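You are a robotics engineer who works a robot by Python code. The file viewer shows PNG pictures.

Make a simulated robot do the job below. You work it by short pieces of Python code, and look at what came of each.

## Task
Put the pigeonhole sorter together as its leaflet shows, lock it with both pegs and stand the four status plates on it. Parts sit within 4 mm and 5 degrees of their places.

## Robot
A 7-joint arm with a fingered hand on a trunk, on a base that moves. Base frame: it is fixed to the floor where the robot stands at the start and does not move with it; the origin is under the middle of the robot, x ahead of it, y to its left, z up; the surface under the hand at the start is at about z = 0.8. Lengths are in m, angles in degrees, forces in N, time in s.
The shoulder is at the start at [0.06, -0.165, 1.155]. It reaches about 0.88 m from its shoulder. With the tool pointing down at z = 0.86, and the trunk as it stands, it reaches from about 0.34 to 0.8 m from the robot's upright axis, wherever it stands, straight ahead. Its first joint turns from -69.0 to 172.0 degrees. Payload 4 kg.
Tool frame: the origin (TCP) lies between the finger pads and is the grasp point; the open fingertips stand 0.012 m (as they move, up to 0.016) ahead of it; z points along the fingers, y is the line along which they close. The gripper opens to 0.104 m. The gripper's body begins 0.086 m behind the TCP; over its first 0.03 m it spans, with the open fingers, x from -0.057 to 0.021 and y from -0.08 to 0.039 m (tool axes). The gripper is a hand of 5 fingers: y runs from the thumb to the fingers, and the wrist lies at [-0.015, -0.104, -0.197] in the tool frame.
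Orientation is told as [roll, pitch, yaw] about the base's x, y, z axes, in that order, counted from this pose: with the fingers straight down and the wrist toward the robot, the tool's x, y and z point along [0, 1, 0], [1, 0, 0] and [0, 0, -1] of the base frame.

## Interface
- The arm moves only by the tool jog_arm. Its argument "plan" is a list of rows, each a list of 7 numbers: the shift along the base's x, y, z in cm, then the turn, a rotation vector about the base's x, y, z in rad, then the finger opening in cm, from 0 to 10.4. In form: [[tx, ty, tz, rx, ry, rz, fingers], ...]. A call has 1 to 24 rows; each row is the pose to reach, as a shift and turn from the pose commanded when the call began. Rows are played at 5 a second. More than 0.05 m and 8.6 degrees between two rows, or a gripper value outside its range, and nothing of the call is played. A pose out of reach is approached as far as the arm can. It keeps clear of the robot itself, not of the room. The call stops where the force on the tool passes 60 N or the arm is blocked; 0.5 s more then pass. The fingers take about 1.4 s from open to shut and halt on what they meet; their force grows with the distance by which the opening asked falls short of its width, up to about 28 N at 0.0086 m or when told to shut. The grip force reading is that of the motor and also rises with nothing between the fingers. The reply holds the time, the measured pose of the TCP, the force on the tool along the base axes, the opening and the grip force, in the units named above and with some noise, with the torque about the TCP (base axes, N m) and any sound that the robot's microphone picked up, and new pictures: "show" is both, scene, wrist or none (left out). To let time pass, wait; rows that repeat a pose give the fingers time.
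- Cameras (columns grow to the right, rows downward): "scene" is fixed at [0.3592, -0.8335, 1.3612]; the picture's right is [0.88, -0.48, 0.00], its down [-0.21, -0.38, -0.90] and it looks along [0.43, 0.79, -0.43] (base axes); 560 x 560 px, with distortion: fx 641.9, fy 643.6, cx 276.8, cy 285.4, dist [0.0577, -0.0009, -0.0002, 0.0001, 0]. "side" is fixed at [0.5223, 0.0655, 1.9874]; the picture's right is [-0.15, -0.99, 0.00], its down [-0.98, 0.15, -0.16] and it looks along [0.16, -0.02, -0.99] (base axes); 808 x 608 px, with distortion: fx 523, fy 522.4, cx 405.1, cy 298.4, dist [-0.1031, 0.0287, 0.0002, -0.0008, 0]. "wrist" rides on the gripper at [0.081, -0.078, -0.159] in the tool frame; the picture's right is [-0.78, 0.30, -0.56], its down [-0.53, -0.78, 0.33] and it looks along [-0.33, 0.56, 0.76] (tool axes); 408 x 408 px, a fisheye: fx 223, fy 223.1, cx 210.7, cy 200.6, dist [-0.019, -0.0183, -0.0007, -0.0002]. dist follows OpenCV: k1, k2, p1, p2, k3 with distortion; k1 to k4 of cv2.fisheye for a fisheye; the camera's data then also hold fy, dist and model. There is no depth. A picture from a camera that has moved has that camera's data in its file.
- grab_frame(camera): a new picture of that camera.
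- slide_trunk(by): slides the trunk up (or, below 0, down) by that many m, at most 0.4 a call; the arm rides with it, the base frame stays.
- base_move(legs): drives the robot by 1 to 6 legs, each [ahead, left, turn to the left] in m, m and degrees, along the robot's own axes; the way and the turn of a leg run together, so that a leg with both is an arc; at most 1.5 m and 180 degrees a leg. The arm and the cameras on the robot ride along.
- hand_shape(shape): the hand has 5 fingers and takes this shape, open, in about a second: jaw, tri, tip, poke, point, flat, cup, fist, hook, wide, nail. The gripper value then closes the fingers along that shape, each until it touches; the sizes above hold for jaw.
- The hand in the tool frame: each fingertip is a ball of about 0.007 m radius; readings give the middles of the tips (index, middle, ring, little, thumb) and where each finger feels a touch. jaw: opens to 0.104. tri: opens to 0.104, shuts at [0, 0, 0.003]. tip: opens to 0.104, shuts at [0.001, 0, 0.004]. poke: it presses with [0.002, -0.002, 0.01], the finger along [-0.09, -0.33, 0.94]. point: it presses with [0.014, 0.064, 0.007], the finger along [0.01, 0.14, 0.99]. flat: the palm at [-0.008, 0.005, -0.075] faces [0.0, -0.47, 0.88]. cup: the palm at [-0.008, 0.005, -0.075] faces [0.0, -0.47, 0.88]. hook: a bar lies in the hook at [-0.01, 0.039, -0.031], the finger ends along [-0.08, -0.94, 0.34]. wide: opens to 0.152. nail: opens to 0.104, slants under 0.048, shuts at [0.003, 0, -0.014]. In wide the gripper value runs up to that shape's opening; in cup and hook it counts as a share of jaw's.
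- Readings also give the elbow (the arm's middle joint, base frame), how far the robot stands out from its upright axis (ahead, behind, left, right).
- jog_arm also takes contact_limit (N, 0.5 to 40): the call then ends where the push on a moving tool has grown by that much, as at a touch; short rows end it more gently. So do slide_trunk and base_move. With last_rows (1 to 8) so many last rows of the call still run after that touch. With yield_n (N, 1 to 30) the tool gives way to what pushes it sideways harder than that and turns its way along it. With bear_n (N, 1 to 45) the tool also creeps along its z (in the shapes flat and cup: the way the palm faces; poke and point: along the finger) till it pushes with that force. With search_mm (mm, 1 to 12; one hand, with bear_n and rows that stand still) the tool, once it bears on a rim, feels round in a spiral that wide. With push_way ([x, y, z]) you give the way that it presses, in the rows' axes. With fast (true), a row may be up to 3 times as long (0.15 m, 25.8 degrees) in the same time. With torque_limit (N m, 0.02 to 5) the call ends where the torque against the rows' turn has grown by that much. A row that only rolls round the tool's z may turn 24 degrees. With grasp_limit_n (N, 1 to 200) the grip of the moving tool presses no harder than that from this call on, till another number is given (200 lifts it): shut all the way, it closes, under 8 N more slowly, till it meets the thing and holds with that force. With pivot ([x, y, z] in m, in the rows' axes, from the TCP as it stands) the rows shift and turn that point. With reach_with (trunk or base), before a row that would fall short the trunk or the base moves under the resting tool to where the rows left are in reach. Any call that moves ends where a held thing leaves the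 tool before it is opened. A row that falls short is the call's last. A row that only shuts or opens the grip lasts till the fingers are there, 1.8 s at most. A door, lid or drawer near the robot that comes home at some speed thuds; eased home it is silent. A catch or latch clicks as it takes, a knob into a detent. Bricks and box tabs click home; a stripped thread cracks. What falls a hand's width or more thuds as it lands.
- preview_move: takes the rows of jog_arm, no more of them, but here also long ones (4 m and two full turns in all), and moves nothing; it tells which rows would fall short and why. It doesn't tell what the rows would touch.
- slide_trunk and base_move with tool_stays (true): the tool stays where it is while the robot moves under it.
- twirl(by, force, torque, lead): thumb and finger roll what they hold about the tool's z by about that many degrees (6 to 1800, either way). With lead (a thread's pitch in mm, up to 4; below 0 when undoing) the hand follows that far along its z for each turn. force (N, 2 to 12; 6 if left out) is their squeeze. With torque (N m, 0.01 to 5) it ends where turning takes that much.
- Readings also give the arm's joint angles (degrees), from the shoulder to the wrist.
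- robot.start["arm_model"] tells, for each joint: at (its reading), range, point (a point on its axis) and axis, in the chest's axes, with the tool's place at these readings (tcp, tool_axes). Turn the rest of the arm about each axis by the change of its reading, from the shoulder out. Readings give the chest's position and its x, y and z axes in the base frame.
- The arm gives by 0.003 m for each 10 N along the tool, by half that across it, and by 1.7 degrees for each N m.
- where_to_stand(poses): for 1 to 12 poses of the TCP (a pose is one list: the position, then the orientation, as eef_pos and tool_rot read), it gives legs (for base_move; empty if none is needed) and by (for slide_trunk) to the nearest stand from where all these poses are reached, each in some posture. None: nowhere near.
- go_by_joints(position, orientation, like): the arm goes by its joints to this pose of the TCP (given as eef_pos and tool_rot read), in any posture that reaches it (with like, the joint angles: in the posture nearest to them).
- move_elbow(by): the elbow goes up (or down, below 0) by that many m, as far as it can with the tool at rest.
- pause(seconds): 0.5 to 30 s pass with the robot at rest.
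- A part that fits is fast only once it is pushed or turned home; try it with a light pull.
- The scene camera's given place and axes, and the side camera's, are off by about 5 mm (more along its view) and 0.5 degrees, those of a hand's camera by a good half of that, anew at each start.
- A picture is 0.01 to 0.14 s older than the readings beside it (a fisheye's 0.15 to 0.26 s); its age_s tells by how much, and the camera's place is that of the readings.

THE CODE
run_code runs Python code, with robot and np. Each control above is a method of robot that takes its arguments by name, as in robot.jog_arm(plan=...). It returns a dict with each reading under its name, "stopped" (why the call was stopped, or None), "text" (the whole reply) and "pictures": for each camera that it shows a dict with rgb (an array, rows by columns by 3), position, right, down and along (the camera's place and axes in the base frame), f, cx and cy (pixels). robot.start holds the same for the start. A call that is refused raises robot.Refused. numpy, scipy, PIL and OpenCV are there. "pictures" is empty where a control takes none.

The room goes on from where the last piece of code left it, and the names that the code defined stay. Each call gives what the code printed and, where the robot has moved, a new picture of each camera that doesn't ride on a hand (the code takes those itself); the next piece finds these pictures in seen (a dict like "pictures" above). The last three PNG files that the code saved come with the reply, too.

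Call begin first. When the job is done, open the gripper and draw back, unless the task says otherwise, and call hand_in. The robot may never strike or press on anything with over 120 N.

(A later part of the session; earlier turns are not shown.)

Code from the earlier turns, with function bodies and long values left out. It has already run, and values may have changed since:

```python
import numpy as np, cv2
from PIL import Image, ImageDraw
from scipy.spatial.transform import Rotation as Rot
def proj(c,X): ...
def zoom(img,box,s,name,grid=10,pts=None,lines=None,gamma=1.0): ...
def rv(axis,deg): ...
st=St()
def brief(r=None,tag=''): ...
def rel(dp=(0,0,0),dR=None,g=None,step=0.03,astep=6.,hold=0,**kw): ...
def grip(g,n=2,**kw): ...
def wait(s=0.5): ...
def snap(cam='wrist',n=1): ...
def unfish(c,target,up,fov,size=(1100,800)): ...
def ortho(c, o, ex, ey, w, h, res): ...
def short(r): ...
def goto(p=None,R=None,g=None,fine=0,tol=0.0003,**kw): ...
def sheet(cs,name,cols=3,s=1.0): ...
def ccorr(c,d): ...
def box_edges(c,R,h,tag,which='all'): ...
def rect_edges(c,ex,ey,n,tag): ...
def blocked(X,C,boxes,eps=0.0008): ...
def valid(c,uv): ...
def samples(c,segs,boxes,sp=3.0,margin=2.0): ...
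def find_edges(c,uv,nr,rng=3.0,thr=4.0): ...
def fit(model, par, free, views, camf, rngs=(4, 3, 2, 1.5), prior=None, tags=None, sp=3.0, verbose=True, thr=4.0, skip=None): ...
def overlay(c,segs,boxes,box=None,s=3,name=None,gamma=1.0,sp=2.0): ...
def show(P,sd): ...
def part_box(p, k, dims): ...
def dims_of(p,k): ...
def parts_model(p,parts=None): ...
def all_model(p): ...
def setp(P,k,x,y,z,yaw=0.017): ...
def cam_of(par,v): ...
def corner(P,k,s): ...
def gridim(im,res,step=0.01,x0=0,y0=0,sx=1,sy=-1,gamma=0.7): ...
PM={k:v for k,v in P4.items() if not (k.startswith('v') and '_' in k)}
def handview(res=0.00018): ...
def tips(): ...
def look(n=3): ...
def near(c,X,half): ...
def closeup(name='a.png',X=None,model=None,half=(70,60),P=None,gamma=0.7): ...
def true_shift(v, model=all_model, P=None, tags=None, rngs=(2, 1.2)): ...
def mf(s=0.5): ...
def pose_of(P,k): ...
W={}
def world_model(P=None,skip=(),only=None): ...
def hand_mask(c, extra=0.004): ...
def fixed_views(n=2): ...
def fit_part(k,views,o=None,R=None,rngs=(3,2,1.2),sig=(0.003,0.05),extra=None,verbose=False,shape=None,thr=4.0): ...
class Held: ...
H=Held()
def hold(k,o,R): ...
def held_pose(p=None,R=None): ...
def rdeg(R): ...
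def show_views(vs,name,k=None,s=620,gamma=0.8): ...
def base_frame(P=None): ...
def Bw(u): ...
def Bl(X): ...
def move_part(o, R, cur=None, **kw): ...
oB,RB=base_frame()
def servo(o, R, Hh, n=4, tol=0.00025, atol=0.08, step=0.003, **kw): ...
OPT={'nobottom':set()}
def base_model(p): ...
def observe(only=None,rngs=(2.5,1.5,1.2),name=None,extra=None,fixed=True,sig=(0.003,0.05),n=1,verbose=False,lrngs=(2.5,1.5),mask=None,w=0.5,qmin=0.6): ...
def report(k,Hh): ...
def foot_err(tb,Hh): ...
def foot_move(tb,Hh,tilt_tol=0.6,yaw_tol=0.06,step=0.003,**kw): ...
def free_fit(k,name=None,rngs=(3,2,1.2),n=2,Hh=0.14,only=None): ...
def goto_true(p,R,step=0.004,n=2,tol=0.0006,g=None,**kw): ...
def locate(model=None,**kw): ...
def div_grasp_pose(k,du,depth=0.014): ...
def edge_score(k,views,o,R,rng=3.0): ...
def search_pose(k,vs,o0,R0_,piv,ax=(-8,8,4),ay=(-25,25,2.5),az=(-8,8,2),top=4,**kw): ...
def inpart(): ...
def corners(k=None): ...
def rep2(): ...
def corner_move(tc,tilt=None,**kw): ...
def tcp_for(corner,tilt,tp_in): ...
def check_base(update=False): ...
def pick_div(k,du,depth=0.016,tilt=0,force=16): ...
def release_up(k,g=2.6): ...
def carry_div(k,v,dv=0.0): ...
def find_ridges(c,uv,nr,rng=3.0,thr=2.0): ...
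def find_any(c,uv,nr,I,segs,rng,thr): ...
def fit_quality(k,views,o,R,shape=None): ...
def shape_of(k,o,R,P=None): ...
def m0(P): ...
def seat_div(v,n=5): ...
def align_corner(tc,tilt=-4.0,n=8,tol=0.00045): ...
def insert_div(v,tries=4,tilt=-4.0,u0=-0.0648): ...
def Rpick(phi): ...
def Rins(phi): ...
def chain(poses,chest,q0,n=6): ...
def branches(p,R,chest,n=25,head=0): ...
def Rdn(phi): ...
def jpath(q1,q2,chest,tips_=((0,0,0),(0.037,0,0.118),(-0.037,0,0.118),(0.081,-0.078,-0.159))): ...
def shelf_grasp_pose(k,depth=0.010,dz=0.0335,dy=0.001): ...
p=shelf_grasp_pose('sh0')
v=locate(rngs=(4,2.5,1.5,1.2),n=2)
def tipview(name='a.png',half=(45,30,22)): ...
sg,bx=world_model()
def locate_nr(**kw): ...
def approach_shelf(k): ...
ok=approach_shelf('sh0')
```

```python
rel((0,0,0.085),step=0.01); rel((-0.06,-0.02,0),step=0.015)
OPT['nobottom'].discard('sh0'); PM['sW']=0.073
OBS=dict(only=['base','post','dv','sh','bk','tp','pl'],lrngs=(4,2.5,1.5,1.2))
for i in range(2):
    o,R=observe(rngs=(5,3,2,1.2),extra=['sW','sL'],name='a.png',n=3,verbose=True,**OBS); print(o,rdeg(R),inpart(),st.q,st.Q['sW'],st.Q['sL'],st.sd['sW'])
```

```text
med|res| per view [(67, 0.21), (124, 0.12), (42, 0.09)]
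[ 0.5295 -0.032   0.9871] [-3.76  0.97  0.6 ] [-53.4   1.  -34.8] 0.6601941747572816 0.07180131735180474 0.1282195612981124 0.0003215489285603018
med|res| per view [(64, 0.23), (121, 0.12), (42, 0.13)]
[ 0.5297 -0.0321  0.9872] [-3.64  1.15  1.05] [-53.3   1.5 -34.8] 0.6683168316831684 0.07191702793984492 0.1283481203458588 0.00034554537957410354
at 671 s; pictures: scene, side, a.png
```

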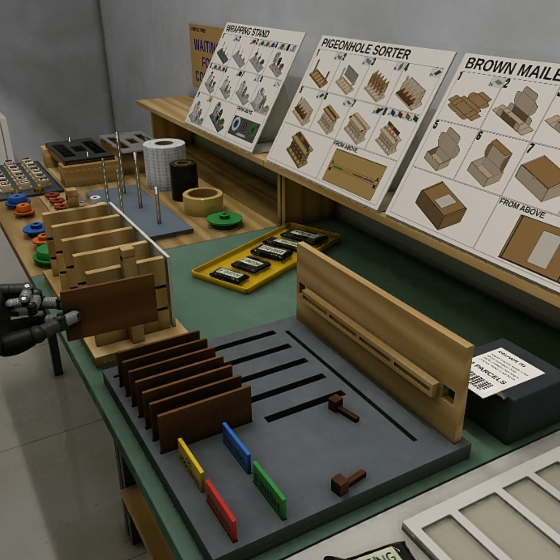

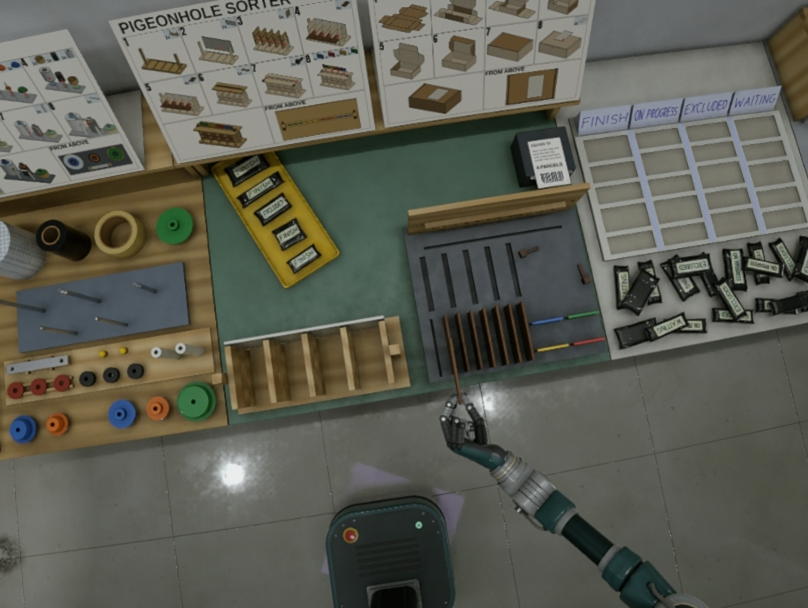

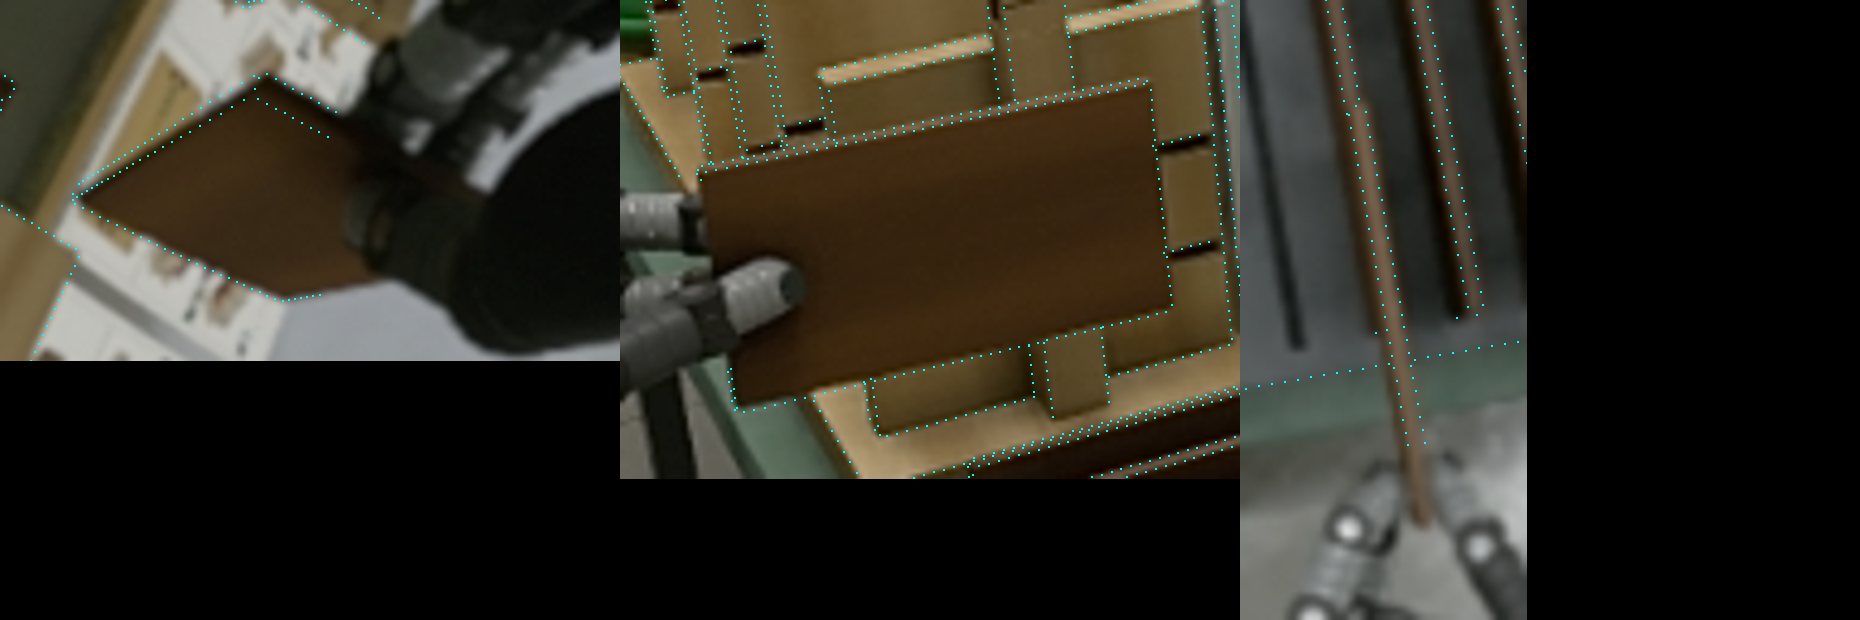

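```python
PM['sW']=0.072; PM['sL']=0.128; PM['sT']=0.005
RS0=np.array([[1,0,0],[0,0,1],[0,-1,0.]])
def sh_state(k=None):
    o,R=W[k or H.k]; L=PM['sL']/2
    l=Bl(o+R@np.array([L,0,0])); r=Bl(o+R@np.array([L,0,-PM['sW']])); b=Bl(o+R@np.array([-L,0,-PM['sW']/2]))
    return l,r,b,rdeg(base_frame()[1].T@R@RS0.T)
def rep3():
    l,r,b,a=sh_state()
    print('t',st.r['t'],'L',np.round(l*1000,1),'R',np.round(r*1000,1),'tail',np.round(b*1000,1),'rot',a,'tcp',inpart(),'q',round(st.q,2),'F',st.r.get('mean force'))
def sh_move(tip,ang=(0,0,0),**kw):
    # tip: middle of the leading edge in base axes
    Rn=base_frame()[1]@Rot.from_rotvec(np.radians(ang)).as_matrix()@RS0
    return move_part(Bw(tip)-Rn@np.array([PM['sL']/2,0,-PM['sW']/2]),Rn,**kw)
goto((0.45,-0.04,0.95),Rins(0),astep=3); print(st.r['joint angles'],st.r['elbow'])
o,R=observe(rngs=(5,3,2,1.2),**OBS); rep3()
goto((0.385,-0.02,0.93),Rins(0),step=0.015); W['sh0']=held_pose()
ZL,ZU=0.0391,0.080
sh_move((-0.085,-0.117,ZL+0.01),step=0.015); print(st.r['joint angles'],st.r['elbow'])
sh_move((-0.082,-0.117,ZL),step=0.005)
for i in range(3):
    observe(rngs=(4,2.5,1.5,1.2),n=2,verbose=(i==2),**OBS); rep3()
print(st.sd); show_views(st.vs,'a.png','sh0')
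```

```text
[91.3, 72.9, -125.2, 133.7, 4.7, -56.4, -83.4] [0.1153, -0.2844, 1.1957]
t 678.9 L [ -27.2 -255.2  122.8] R [ -28.6 -327.   127.9] tail [-155.8 -288.4  128.9] rot [-4.06  1.64 -1.15] tcp [-55.    0.8 -34.4] q 0.72 F [0.05, -0.06, 0.36]
[61.9, 40.6, -115.8, 130.2, -11.2, -86.1, -67.9] [0.2345, -0.1678, 1.0719]
t 684.7 L [-79.5 -81.   38.7] R [ -78.7 -153.    37.7] tail [-207.1 -118.5   39.4] rot [0.78 0.55 0.63] tcp [-57.1  -0.7 -35.3] q 0.7 F [-0.32, -0.07, -0.25]
t 685.2 L [-79.2 -81.2  38.9] R [ -78.8 -153.2   37.8] tail [-207.  -117.9   38.9] rot [0.81 0.26 0.32] tcp [-57.   -1.3 -35.7] q 0.69 F [-0.16, -0.03, -0.53]
med|res| per view [(54, 0.22), (92, 0.25), (57, 0.23)]
t 685.7 L [-79.3 -81.2  39. ] R [ -78.8 -153.2   37.8] tail [-207.  -118.1   38.8] rot [0.9  0.2  0.38] tcp [-57.1  -1.4 -35.8] q 0.7 F [-0.05, -0.13, -0.25]
{'qx': np.float64(0.0006676122250706586), 'qy': np.float64(0.00039683792780966924), 'qz': np.float64(0.0004567506001892945), 'qa': np.float64(0.0075232126144491795), 'qb': np.float64(0.005610935118146518), 'qc': np.float64(0.008496997199758802)}
at 686 s; pictures: scene, side, a.png
```

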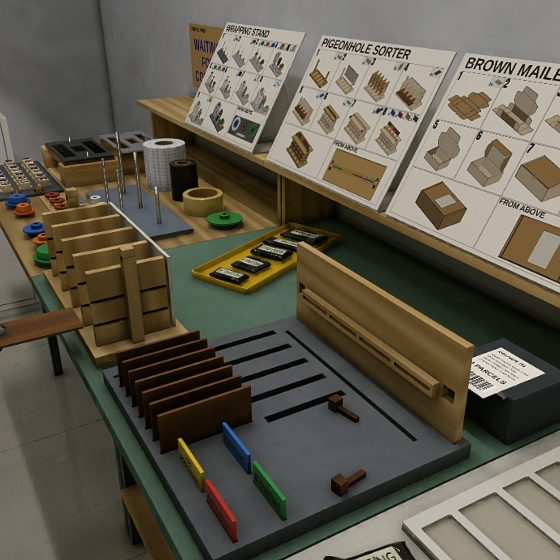

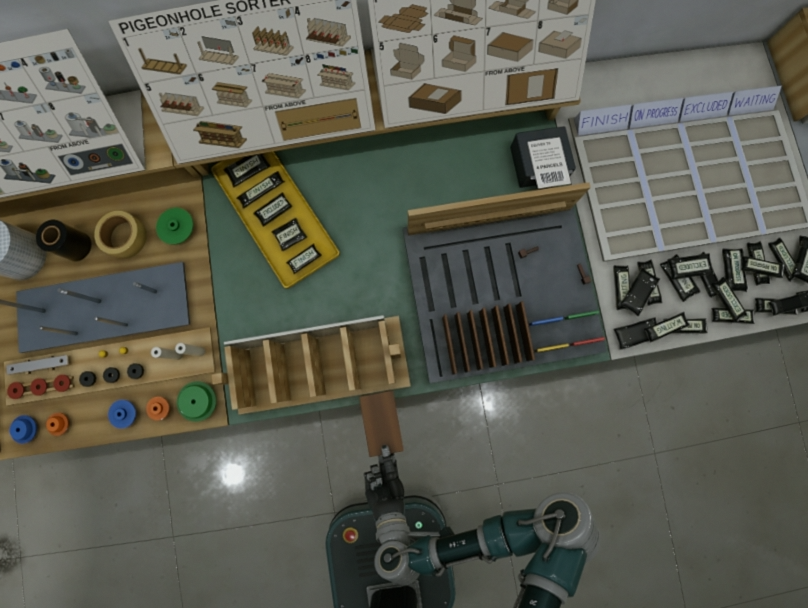

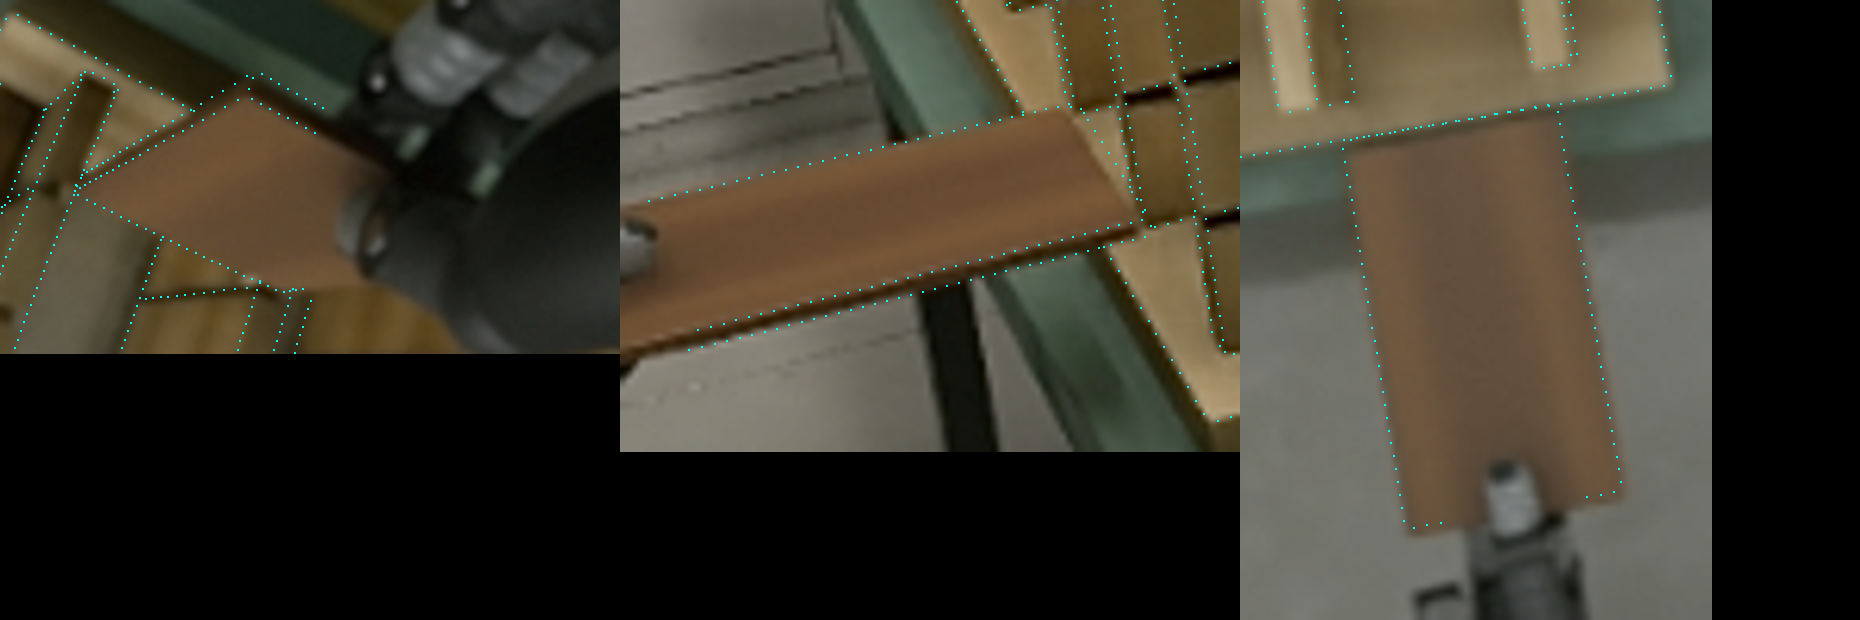

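```python
def fit_piv(k,views,piv,R,pin,rngs=(3,2,1.2),sig=(0.0008,0.05),verbose=False,thr=4.0):
    # piv: world pinch point, pin: the same point in the part's axes
    ks=['qx','qy','qz','qa','qb','qc']; _,occ=world_model(skip=(k,))
    def pose(q):
        Rn=Rot.from_rotvec([q['qa'],q['qb'],q['qc']]).as_matrix()@R
        return piv+np.array([q['qx'],q['qy'],q['qz']])-Rn@pin,Rn
    def model(q):
        s,b=shape_of(k,*pose(q),q); return s,b+occ
    Q,sd,obs=fit(model,{**PM,**{a:0. for a in ks}},ks,views,cam_of,rngs=rngs,verbose=verbose,sp=2.0,thr=thr,prior={a:(0.,sig[i//3]) for i,a in enumerate(ks)})
    st.sd=sd
    return pose(Q)
def observe2(rngs=(3,2,1.2),name=None,n=2,w=0.5,qmin=0.62,sig=(0.0008,0.05),lrngs=(4,2.5,1.5,1.2),only=('base','post','dv','sh','bk','tp','pl'),upd_pin=0.3,span=(4,3,2)):
    k=H.k
    if w: wait(w)
    W[k]=held_pose()
    def mdl(P):
        s,b=world_model(P,only=only); return [x for x in s if not x[4].startswith(k)],b
    v=locate(model=mdl,w=0,n=n,rngs=lrngs); vs=[v]+fixed_views(n)
    R0_=st.tR@H.R
    o,R=fit_piv(k,vs,st.tp,R0_,H.pin,rngs=rngs,sig=sig); q=fit_quality(k,vs,o,R)
    if q<qmin:
        cands=[]
        for a in np.arange(-span[0],span[0]+.1,1.0):
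            for b in np.arange(-span[1],span[1]+.1,1.0):
                for c_ in np.arange(-span[2],span[2]+.1,1.0):
                    RR=st.tR@rv((0,0,1),a)@rv((1,0,0),b)@rv((0,1,0),c_)@H.R
                    cands.append((edge_score(k,vs,st.tp-RR@H.pin,RR,2.0),RR))
        cands.sort(key=lambda x:-x[0])
        for _,RR in cands[:3]:
            o2,R2=fit_piv(k,vs,st.tp,RR,H.pin,rngs=(2,1.2),sig=sig); q2=fit_quality(k,vs,o2,R2)
            if q2>q: o,R,q=o2,R2,q2
    W[k]=(o,R); hold(k,o,R); st.vs=vs; st.q=q
    if q>qmin: H.pin=H.pin+upd_pin*(R.T@(st.tp-o)-H.pin)
    if name: show_views(vs,name,k)
    return o,R
H.pin=np.array([-0.0535,0.0008,-0.0348])
observe2(); rep3()
sh_move((-0.0705,-0.117,ZL),step=0.003,hold=1); observe2(); rep3(); observe2(name='a.png'); rep3()
def mouthview(v,z,name='b.png'):
    ims=[]
    for vv in st.vs[:2]:
        c=cam_of(PM,vv)
        for dv in (0.036,-0.036):
            X=Bw((-0.0665,v+dv,z)); ims.append(unfish(c,X,(0,0,1),np.degrees(0.045/np.linalg.norm(X-c['position'])),(450,400)))
    sheet([(255*(i/255.)**0.7).astype(np.uint8) for i in ims],name,cols=4)
mouthview(-0.117,ZL)
```

```text
t 686.2 L [-83.6 -79.1  40.5] R [ -81.5 -151.    39.7] tail [-210.5 -118.8   40.2] rot [0.63 0.02 1.66] tcp [-53.5  -0.  -35.1] q 0.74 F [-0.16, -0.03, 0.22]
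t 688.2 L [-71.4 -79.   39.5] R [ -70.2 -151.    39.1] tail [-198.8 -117.2   40.5] rot [0.29 0.55 0.99] tcp [-53.4  -0.1 -35.3] q 0.64 F [-0.19, -0.17, -0.21]
t 688.7 L [-71.1 -80.1  40.1] R [ -70.3 -152.1   40. ] tail [-198.7 -117.4   40.3] rot [0.07 0.1  0.6 ] tcp [-53.6  -0.1 -35.3] q 0.65 F [0.18, 0.23, -0.49]
at 689 s; pictures: scene, side, a.png, b.png
```

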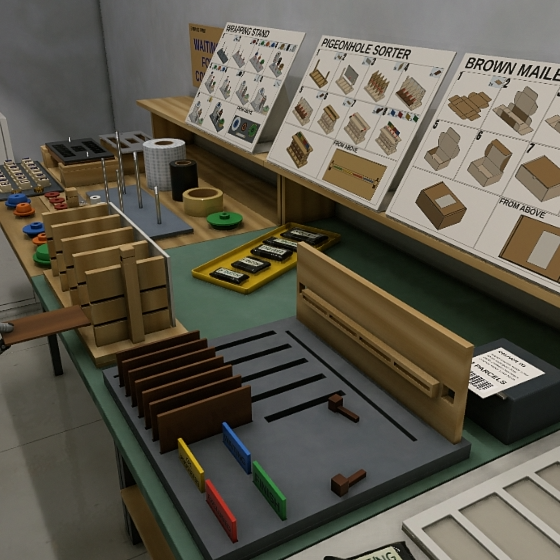

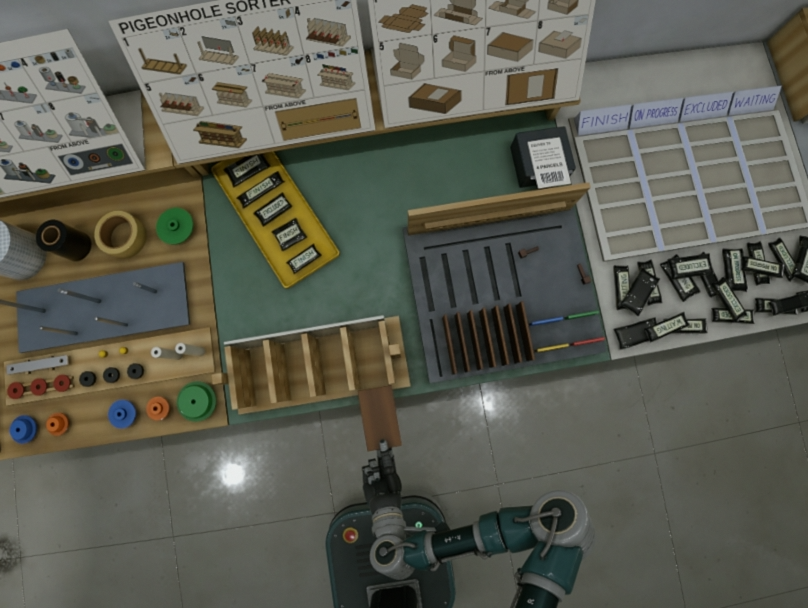

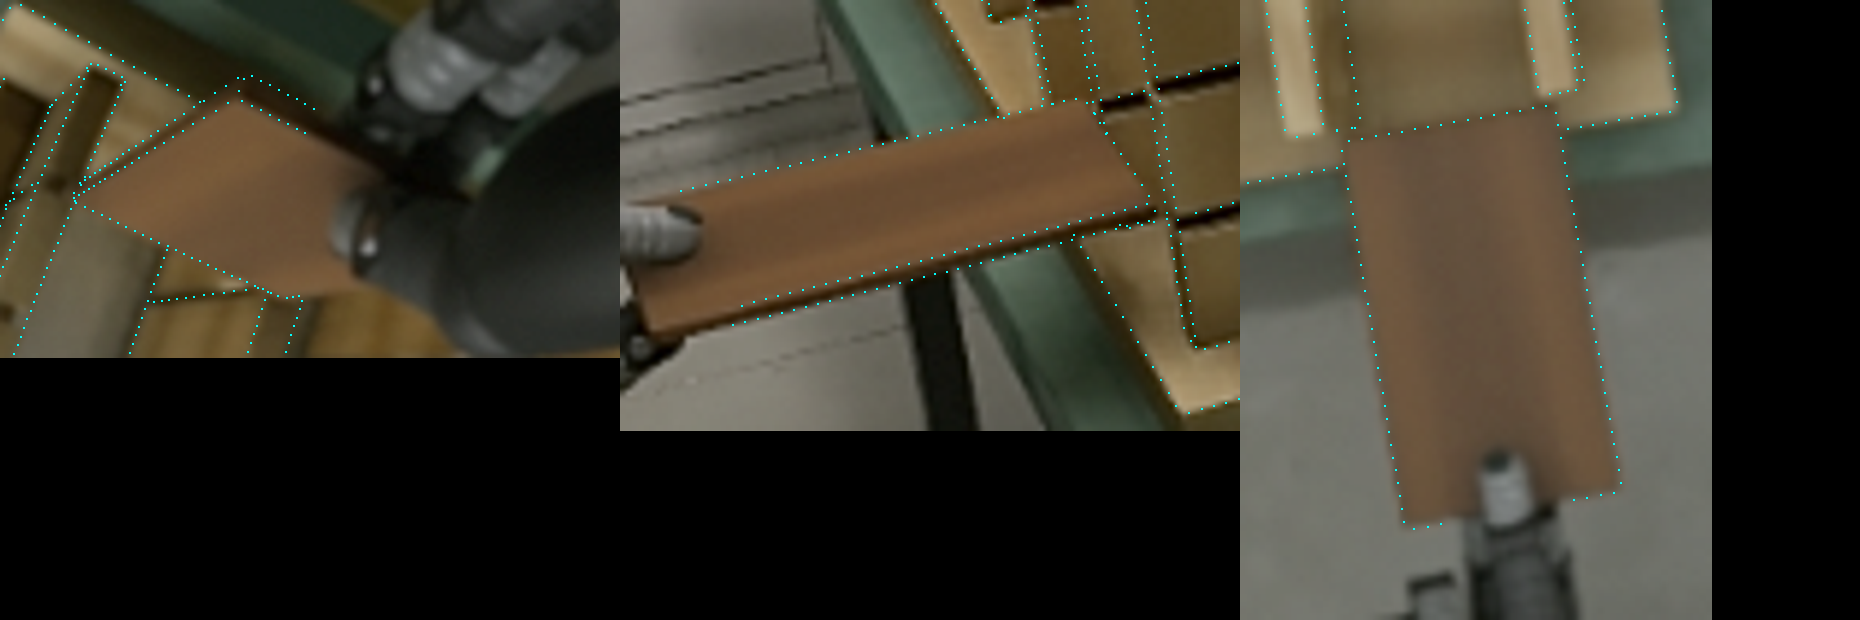

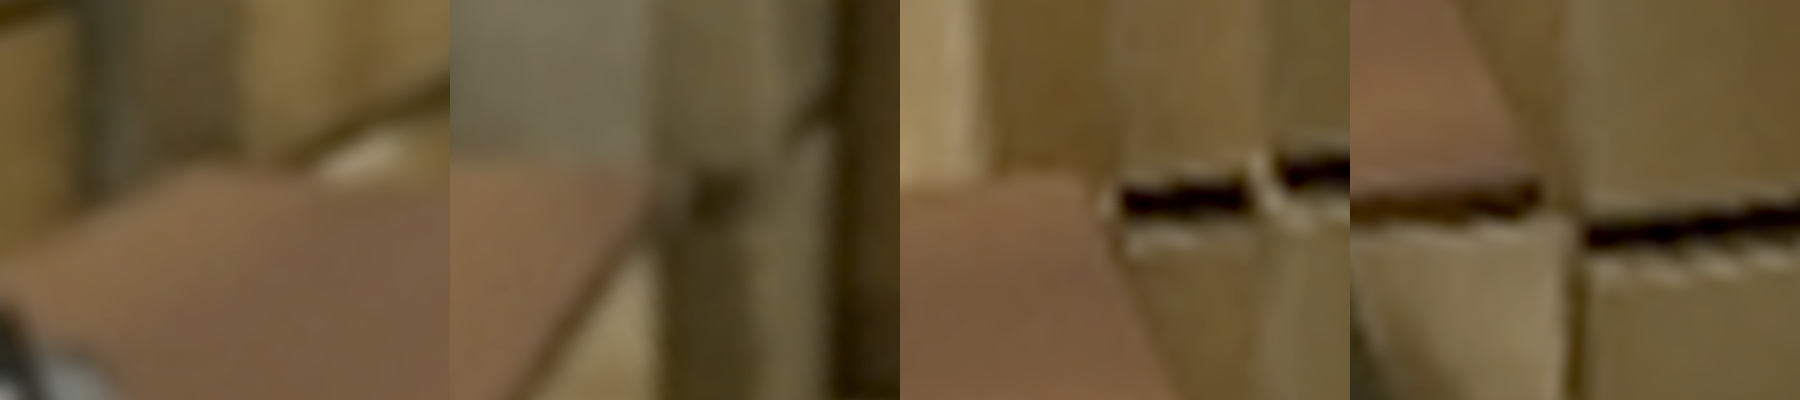

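```python
def sh_align(v,z,u=-0.0695,yaw=0.0,n=7,tolz=0.0004,tolv=0.0005):
    RB=base_frame()[1]
    for i in range(n):
        l,r,b,a=sh_state(); m=(l+r)/2
        if abs(l[2]-z)<tolz+0.0002 and abs(r[2]-z)<tolz+0.0002 and abs(m[2]-z)<tolz and abs(m[1]-v)<tolv and abs(m[0]-u)<0.002 and abs(a[2]-yaw)<1.2: return True
        if abs(a[0])>0.6 or abs(a[1])>1.0 or abs(a[2]-yaw)>0.8:
            ang=(0,a[1] if abs(a[1])<1.0 else 0,a[2] if abs(a[2]-yaw)<0.8 else yaw); sh_move((u,v,z),ang,step=0.002,hold=1)
        else: rel(RB@((np.array((u,v,z))-m)*0.9),step=0.002,hold=1)
        observe2(); rep3()
    return False
print(sh_align(-0.117,ZL))
r=rel(RB@np.array([0.011,0,0]),step=0.0007,contact_limit=2); print(r['stopped']); observe2(name='a.png'); rep3(); mouthview(-0.117,ZL)
```

```text
t 689.8 L [-68.6 -86.   36.1] R [ -71.2 -157.9   39.6] tail [-197.8 -117.2   38.8] rot [-2.74  0.48 -2.09] tcp [-53.6  -0.1 -35.1] q 0.67 F [-0.44, -0.14, -0.5]
t 690.9 L [-69.4 -82.6  39. ] R [ -70.3 -154.6   39.2] tail [-197.8 -117.    40.2] rot [-0.13  0.52 -0.7 ] tcp [-53.6  -0.  -35.2] q 0.6 F [-0.04, 0.13, -0.32]
t 692.1 L [-69.2 -80.6  38.9] R [ -69.5 -152.6   38. ] tail [-197.3 -116.1   40.2] rot [ 0.71  0.79 -0.22] tcp [-53.6  -0.  -35.1] q 0.63 F [0.1, -0.27, -0.39]
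t 693.2 L [-69.2 -80.1  39.6] R [ -69.1 -152.1   39.7] tail [-197.1 -116.2   41.2] rot [-0.09  0.68  0.04] tcp [-53.7  -0.2 -35.1] q 0.62 F [-0.1, -0.07, -0.31]
t 694.1 L [-69.6 -80.6  39.1] R [ -69.3 -152.6   39.3] tail [-197.4 -117.2   40.6] rot [-0.09  0.61  0.25] tcp [-53.6  -0.1 -35. ] q 0.61 F [0.17, -0.1, -0.67]
True
None
t 698.1 L [-58.6 -81.   39.1] R [ -58.3 -153.    38.6] tail [-186.4 -117.5   39.4] rot [0.39 0.24 0.25] tcp [-53.9  -0.1 -34.9] q 0.7 F [0.23, -0.17, -0.66]
at 698 s; pictures: scene, side, a.png, b.png
```

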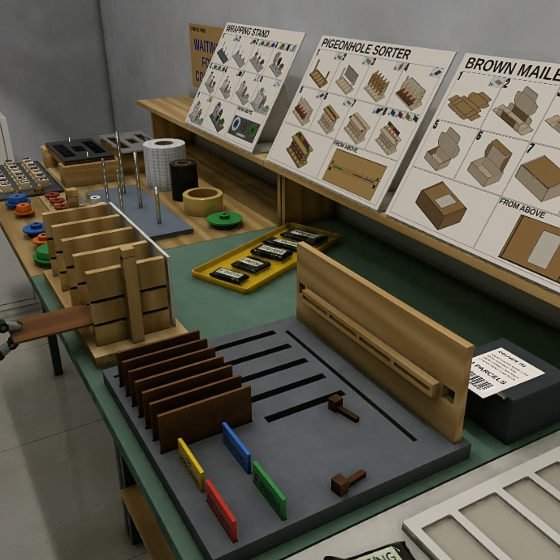

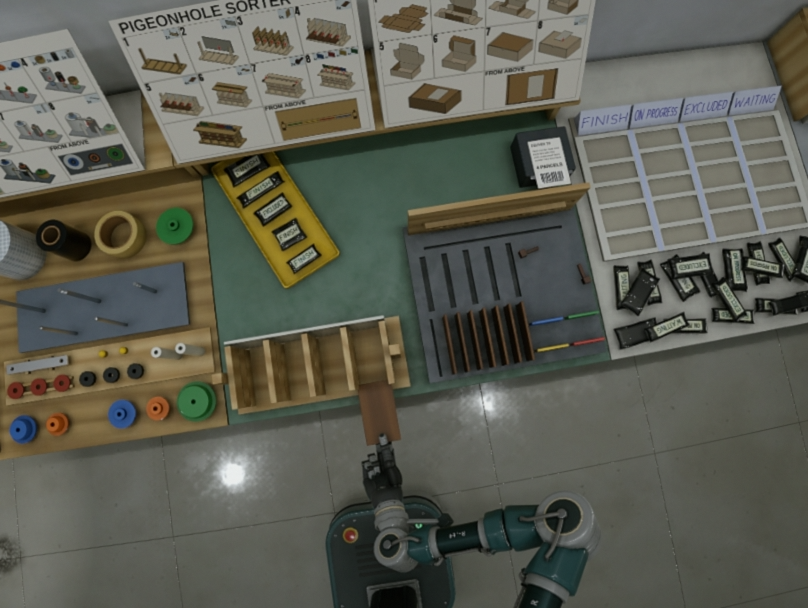

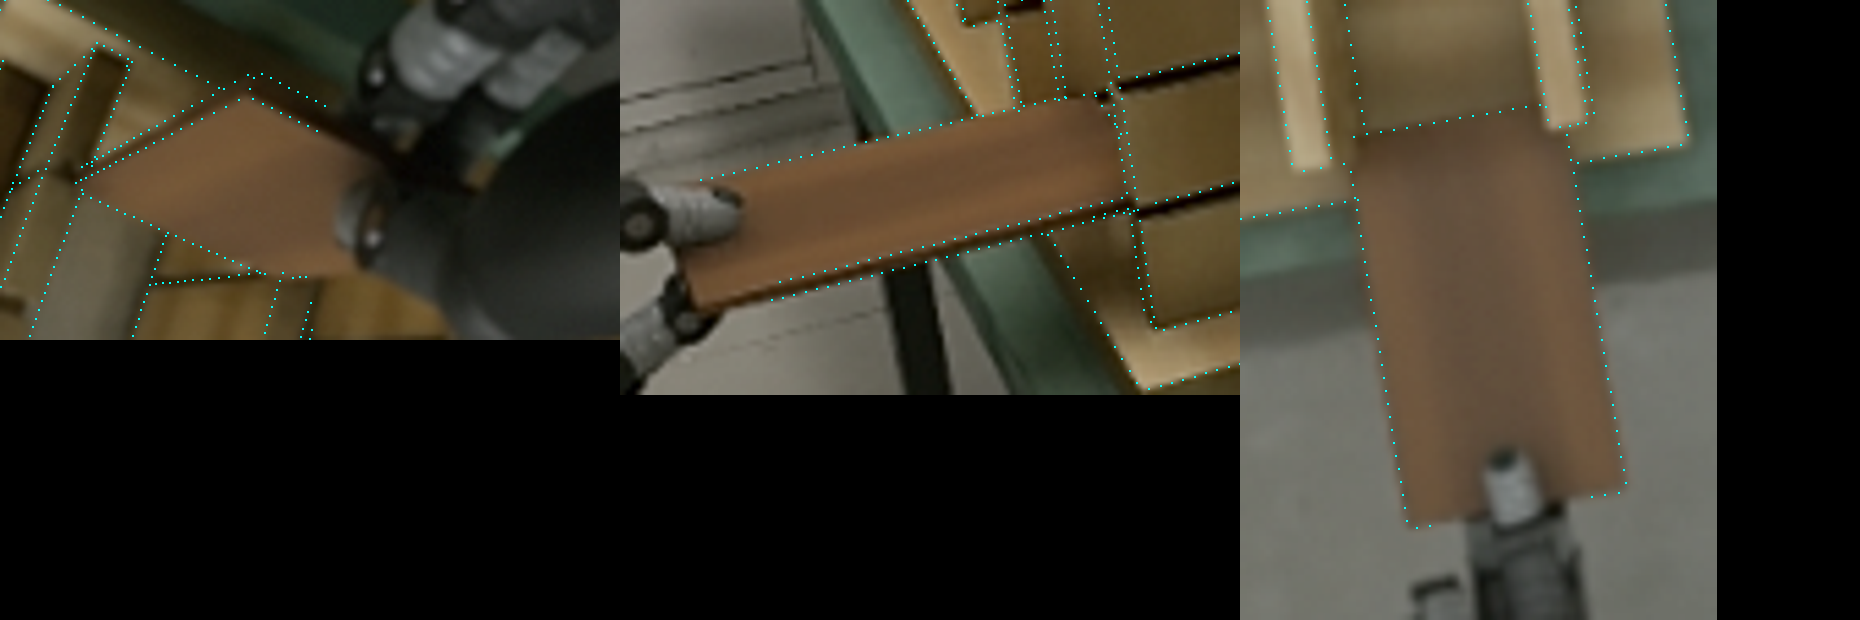

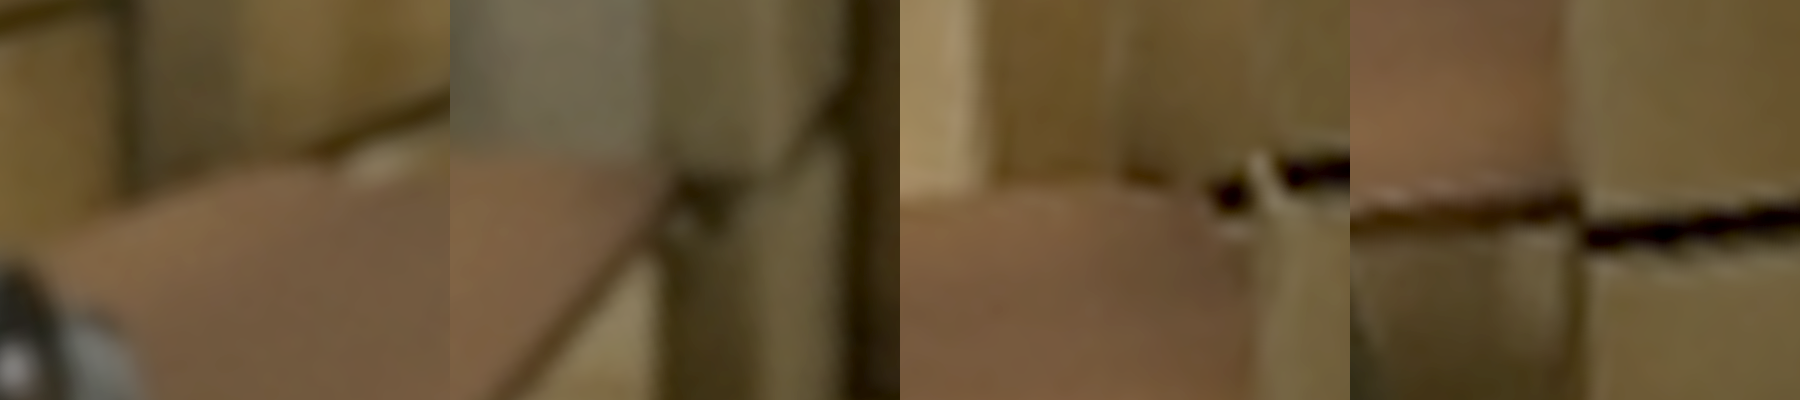

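```python
def sh_slide(v,z,u_tail=-0.0815,stage=0.036):
    RB=base_frame()[1]
    for i in range(8):
        l,r,b,a=sh_state()
        if b[0]>u_tail-0.002: return True
        d=np.array([min(stage,u_tail-b[0]),np.clip(v-b[1],-0.0015,0.0015),np.clip(z-0.0003-b[2],-0.0015,0.0015)])
        rr=rel(RB@d,step=0.003,contact_limit=3.5); observe2(n=1,qmin=0.45); rep3()
        if rr['stopped']: print('stopped',rr['wrist_force']); return False
    return False
print(sh_slide(-0.117,ZL)); show_views(st.vs,'a.png','sh0'); print(Bl(st.tp))
```

```text
t 701.6 L [-21.6 -81.1  38.8] R [ -21.7 -153.1   38.4] tail [-149.7 -116.9   39.3] rot [ 0.32  0.3  -0.08] tcp [-54.   -0.1 -35.1] q 0.74 F [0.09, -0.45, -0.56]
t 705.1 L [ 14.6 -82.3  38.8] R [  14.  -154.3   38.2] tail [-113.7 -117.2   38.8] rot [ 0.44  0.15 -0.49] tcp [-54.1  -0.1 -35. ] q 0.65 F [-0.28, 0.01, -0.72]
t 708.1 L [ 45.9 -81.4  38.9] R [  45.4 -153.4   38. ] tail [ -82.3 -116.6   38.6] rot [ 0.72  0.06 -0.35] tcp [-54.2  -0.1 -35. ] q 0.55 F [-0.13, -0.11, -0.4]
True
[-0.0725 -0.1157  0.0387]
at 708 s; pictures: scene, side, a.png
```

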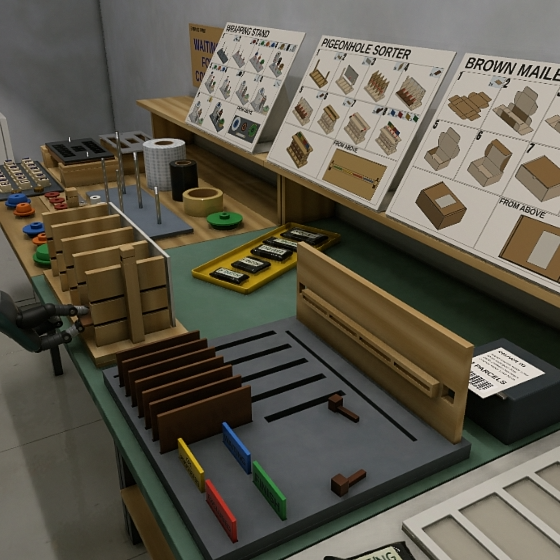

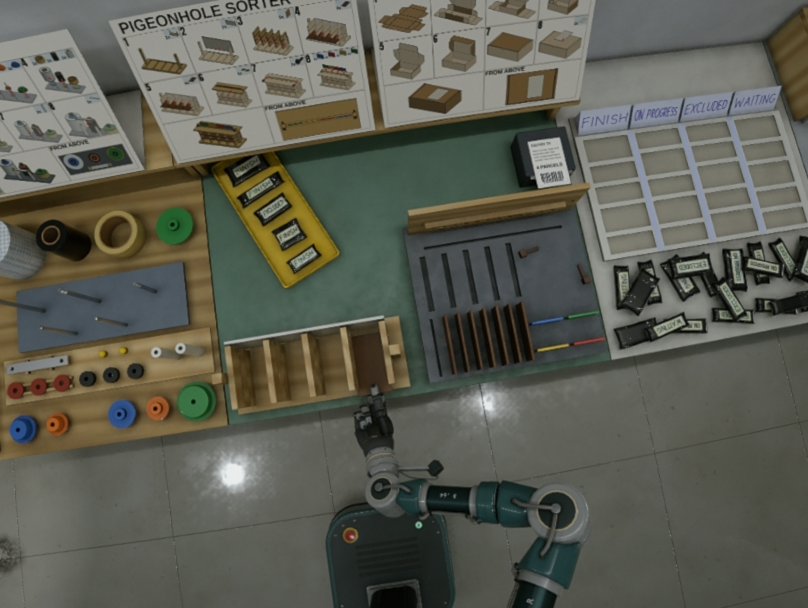

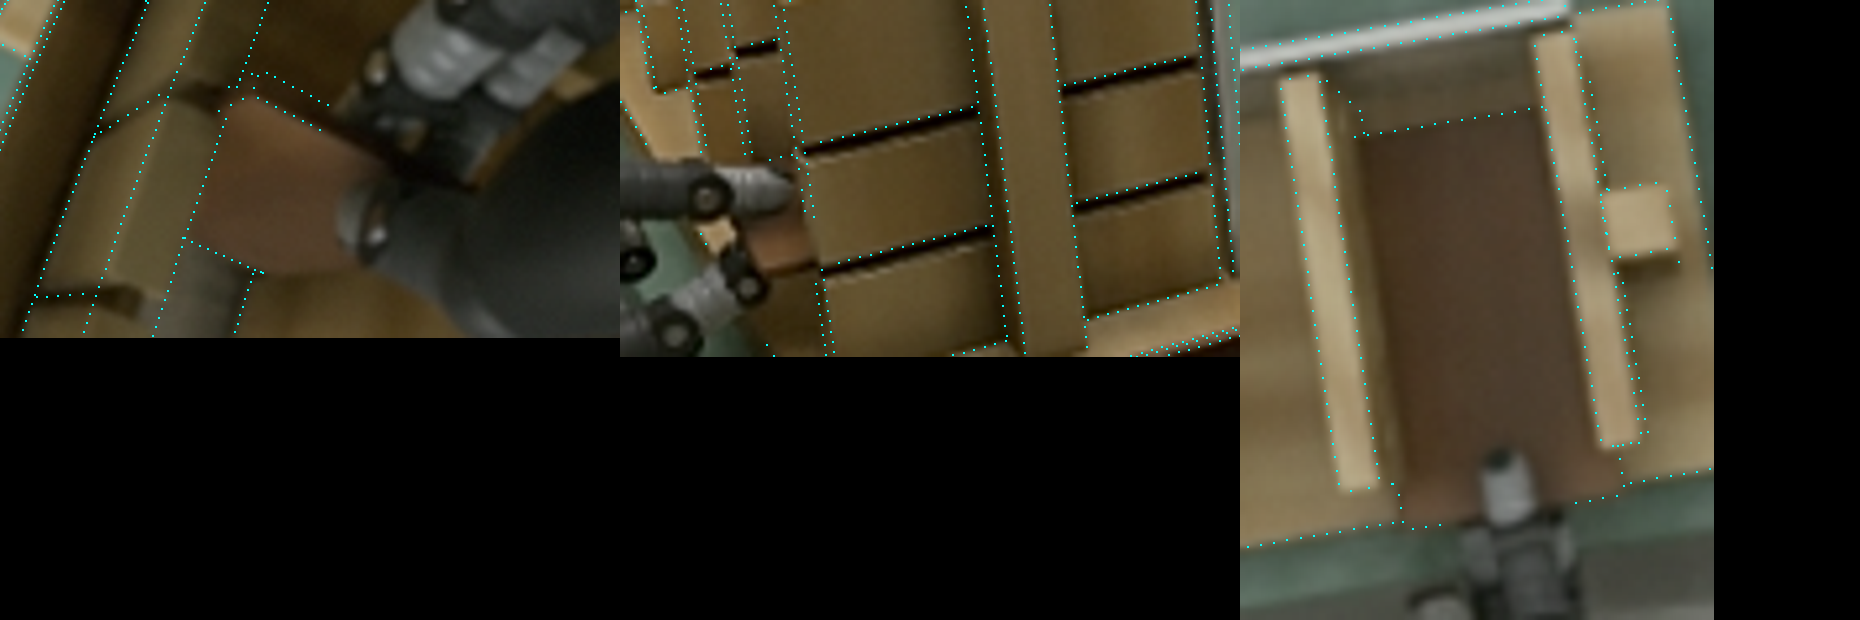

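```python
def set_shelf(k,u_tail,v,z):
    Rn=base_frame()[1]@RS0; W[k]=(Bw((u_tail,v,z))-Rn@np.array([-PM['sL']/2,0,-PM['sW']/2]),Rn)
def fit_shelf_u(k,v,z,u0,n=3,w=0.5,name=None):
    if w: wait(w)
    set_shelf(k,u0,v,z)
    def mdl(P):
        s,b=world_model(P); return [x for x in s if not x[4].startswith(k) and not x[4].startswith('rk')],b
    vv=locate(model=mdl,w=0,n=n,rngs=(4,2.5,1.5,1.2)); vs=[vv]+fixed_views(n); st.vs=vs
    best=[]
    for du in np.arange(-0.005,0.0051,0.0005):
        set_shelf(k,u0+du,v,z); best.append((fit_quality(k,vs,*W[k]),du))
    du=max(best,key=lambda x:x[0]-abs(x[1])*5)[1]; set_shelf(k,u0+du,v,z); o,R=W[k]; _,occ=world_model(skip=(k,))
    def model(q):
        s,b=shape_of(k,o+R[:,0]*q['du']+R[:,1]*q['dz'],R,q); return s,b+occ
    Q,sd,_=fit(model,{**PM,'du':0.,'dz':0.},['du','dz'],vs,cam_of,rngs=(1.5,1.0),sp=2,verbose=False,prior={'du':0.002,'dz':0.0002})
    u=u0+du+Q['du']; set_shelf(k,u,v,z); print(k,'tail at',round(u*1000,2),'+-',round(sd['du']*1000,2),'q',round(fit_quality(k,vs,*W[k]),2))
    if name: show_views(vs,name,k)
    return u
def tip_front():
    ft=np.array(st.r['fingertips'])[:2].mean(0); return Bl(st.tp+st.tR@ft)+np.array([0.0065,0,0])
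def push_home(k,v,z,u_goal=-0.0668):
    RB=base_frame()[1]
    grip(1.1); H.k=None
    rel(RB@np.array([-0.028,0,0]),step=0.004); locate_nr()
    for i in range(2):
        e=np.array([-0.088,v,z-0.0003])-tip_front()
        rel(RB@e,Rins(0)@st.tR.T,step=0.004,hold=1); locate_nr()
        if np.abs((np.array([-0.088,v,z-0.0003])-tip_front())[1:]).max()<0.0008: break
    e=np.array([-0.0705,v,z-0.0003])-tip_front()
    r=rel(RB@e,step=0.0015,contact_limit=3.5); u=fit_shelf_u(k,v,z-0.0003,-0.0705,name='a.png'); print('tips',np.round(tip_front()*1000,1),r['stopped'],st.r['mean force'])
    return u
u=push_home('sh0',-0.117,ZL)
```

```text
sh0 tail at -69.95 +- 0.82 q 0.51
tips [ -69.1 -117.3   39. ] None [-0.37, -0.06, -0.09]
at 718 s; pictures: scene, side, a.png
```

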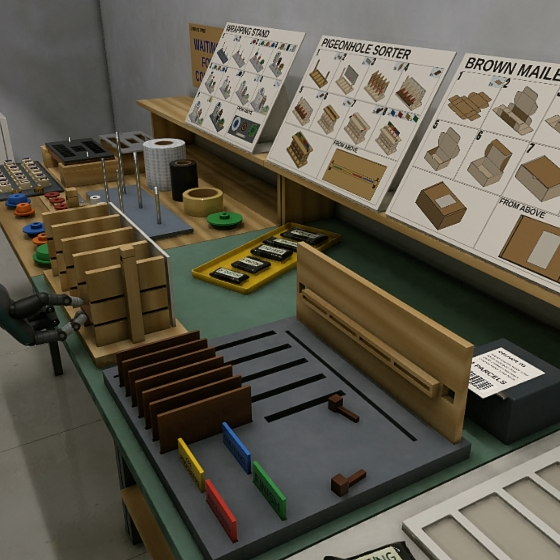

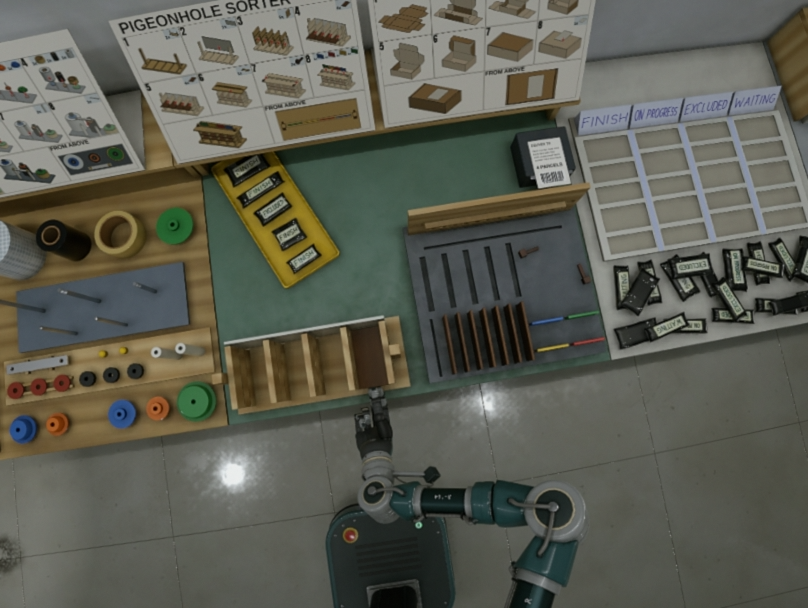

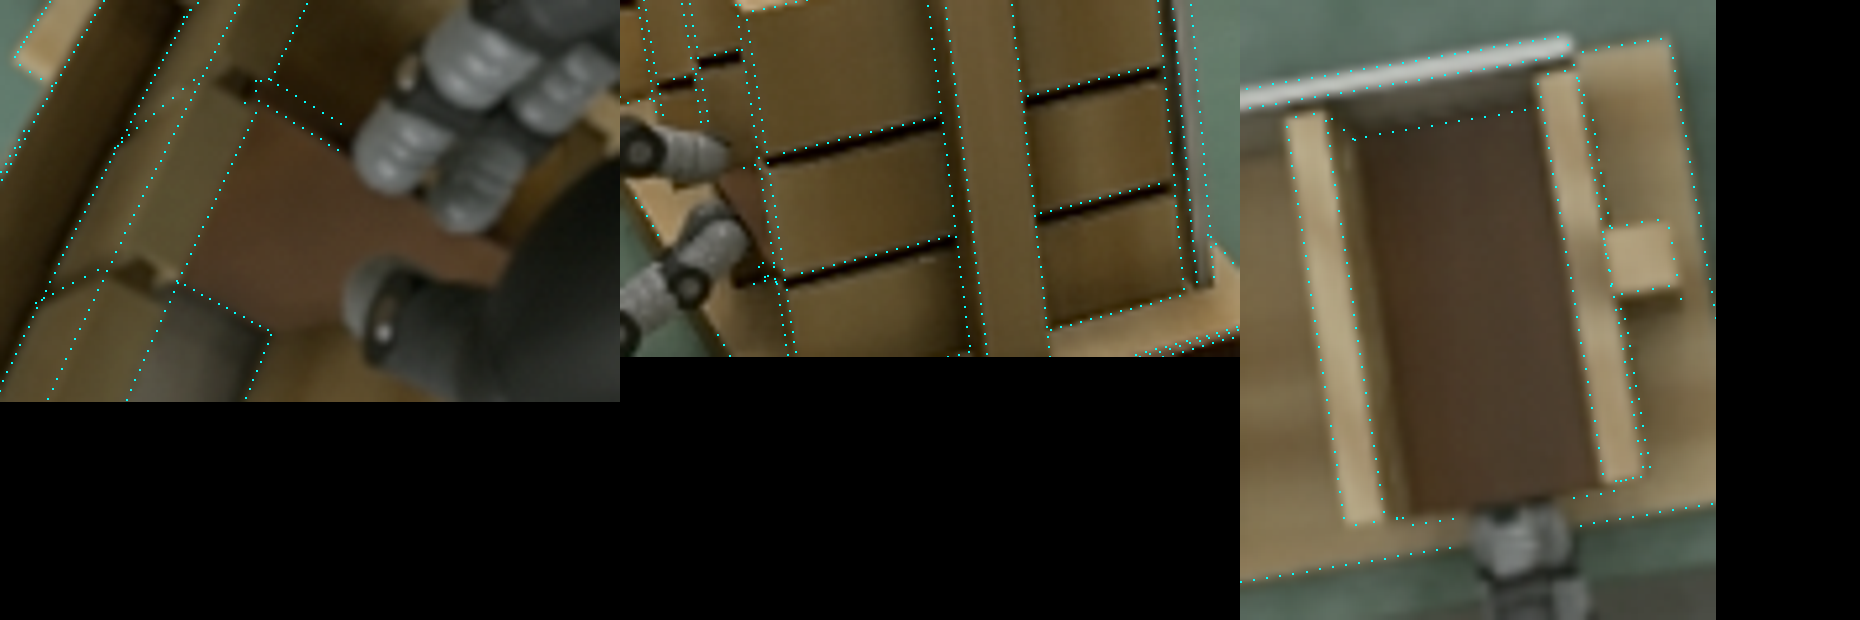

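```python
rel(RB@np.array([-0.04,0,0.0]),step=0.005)
u=fit_shelf_u('sh0',-0.117,ZL-0.0003,-0.068,name='a.png',n=4)
c=cam_of(PM,st.vs[2]); res=0.00015
gridim(ortho(c,Bw((0.08,-0.06,ZL+0.002)),-RB[:,1],-RB[:,0],0.12,0.17,res),res,x0=-0.06,sx=-1,y0=0.08).save('b.png')
```

```text
sh0 tail at -68.31 +- 0.47 q 0.41
at 721 s; pictures: scene, side, a.png, b.png
```

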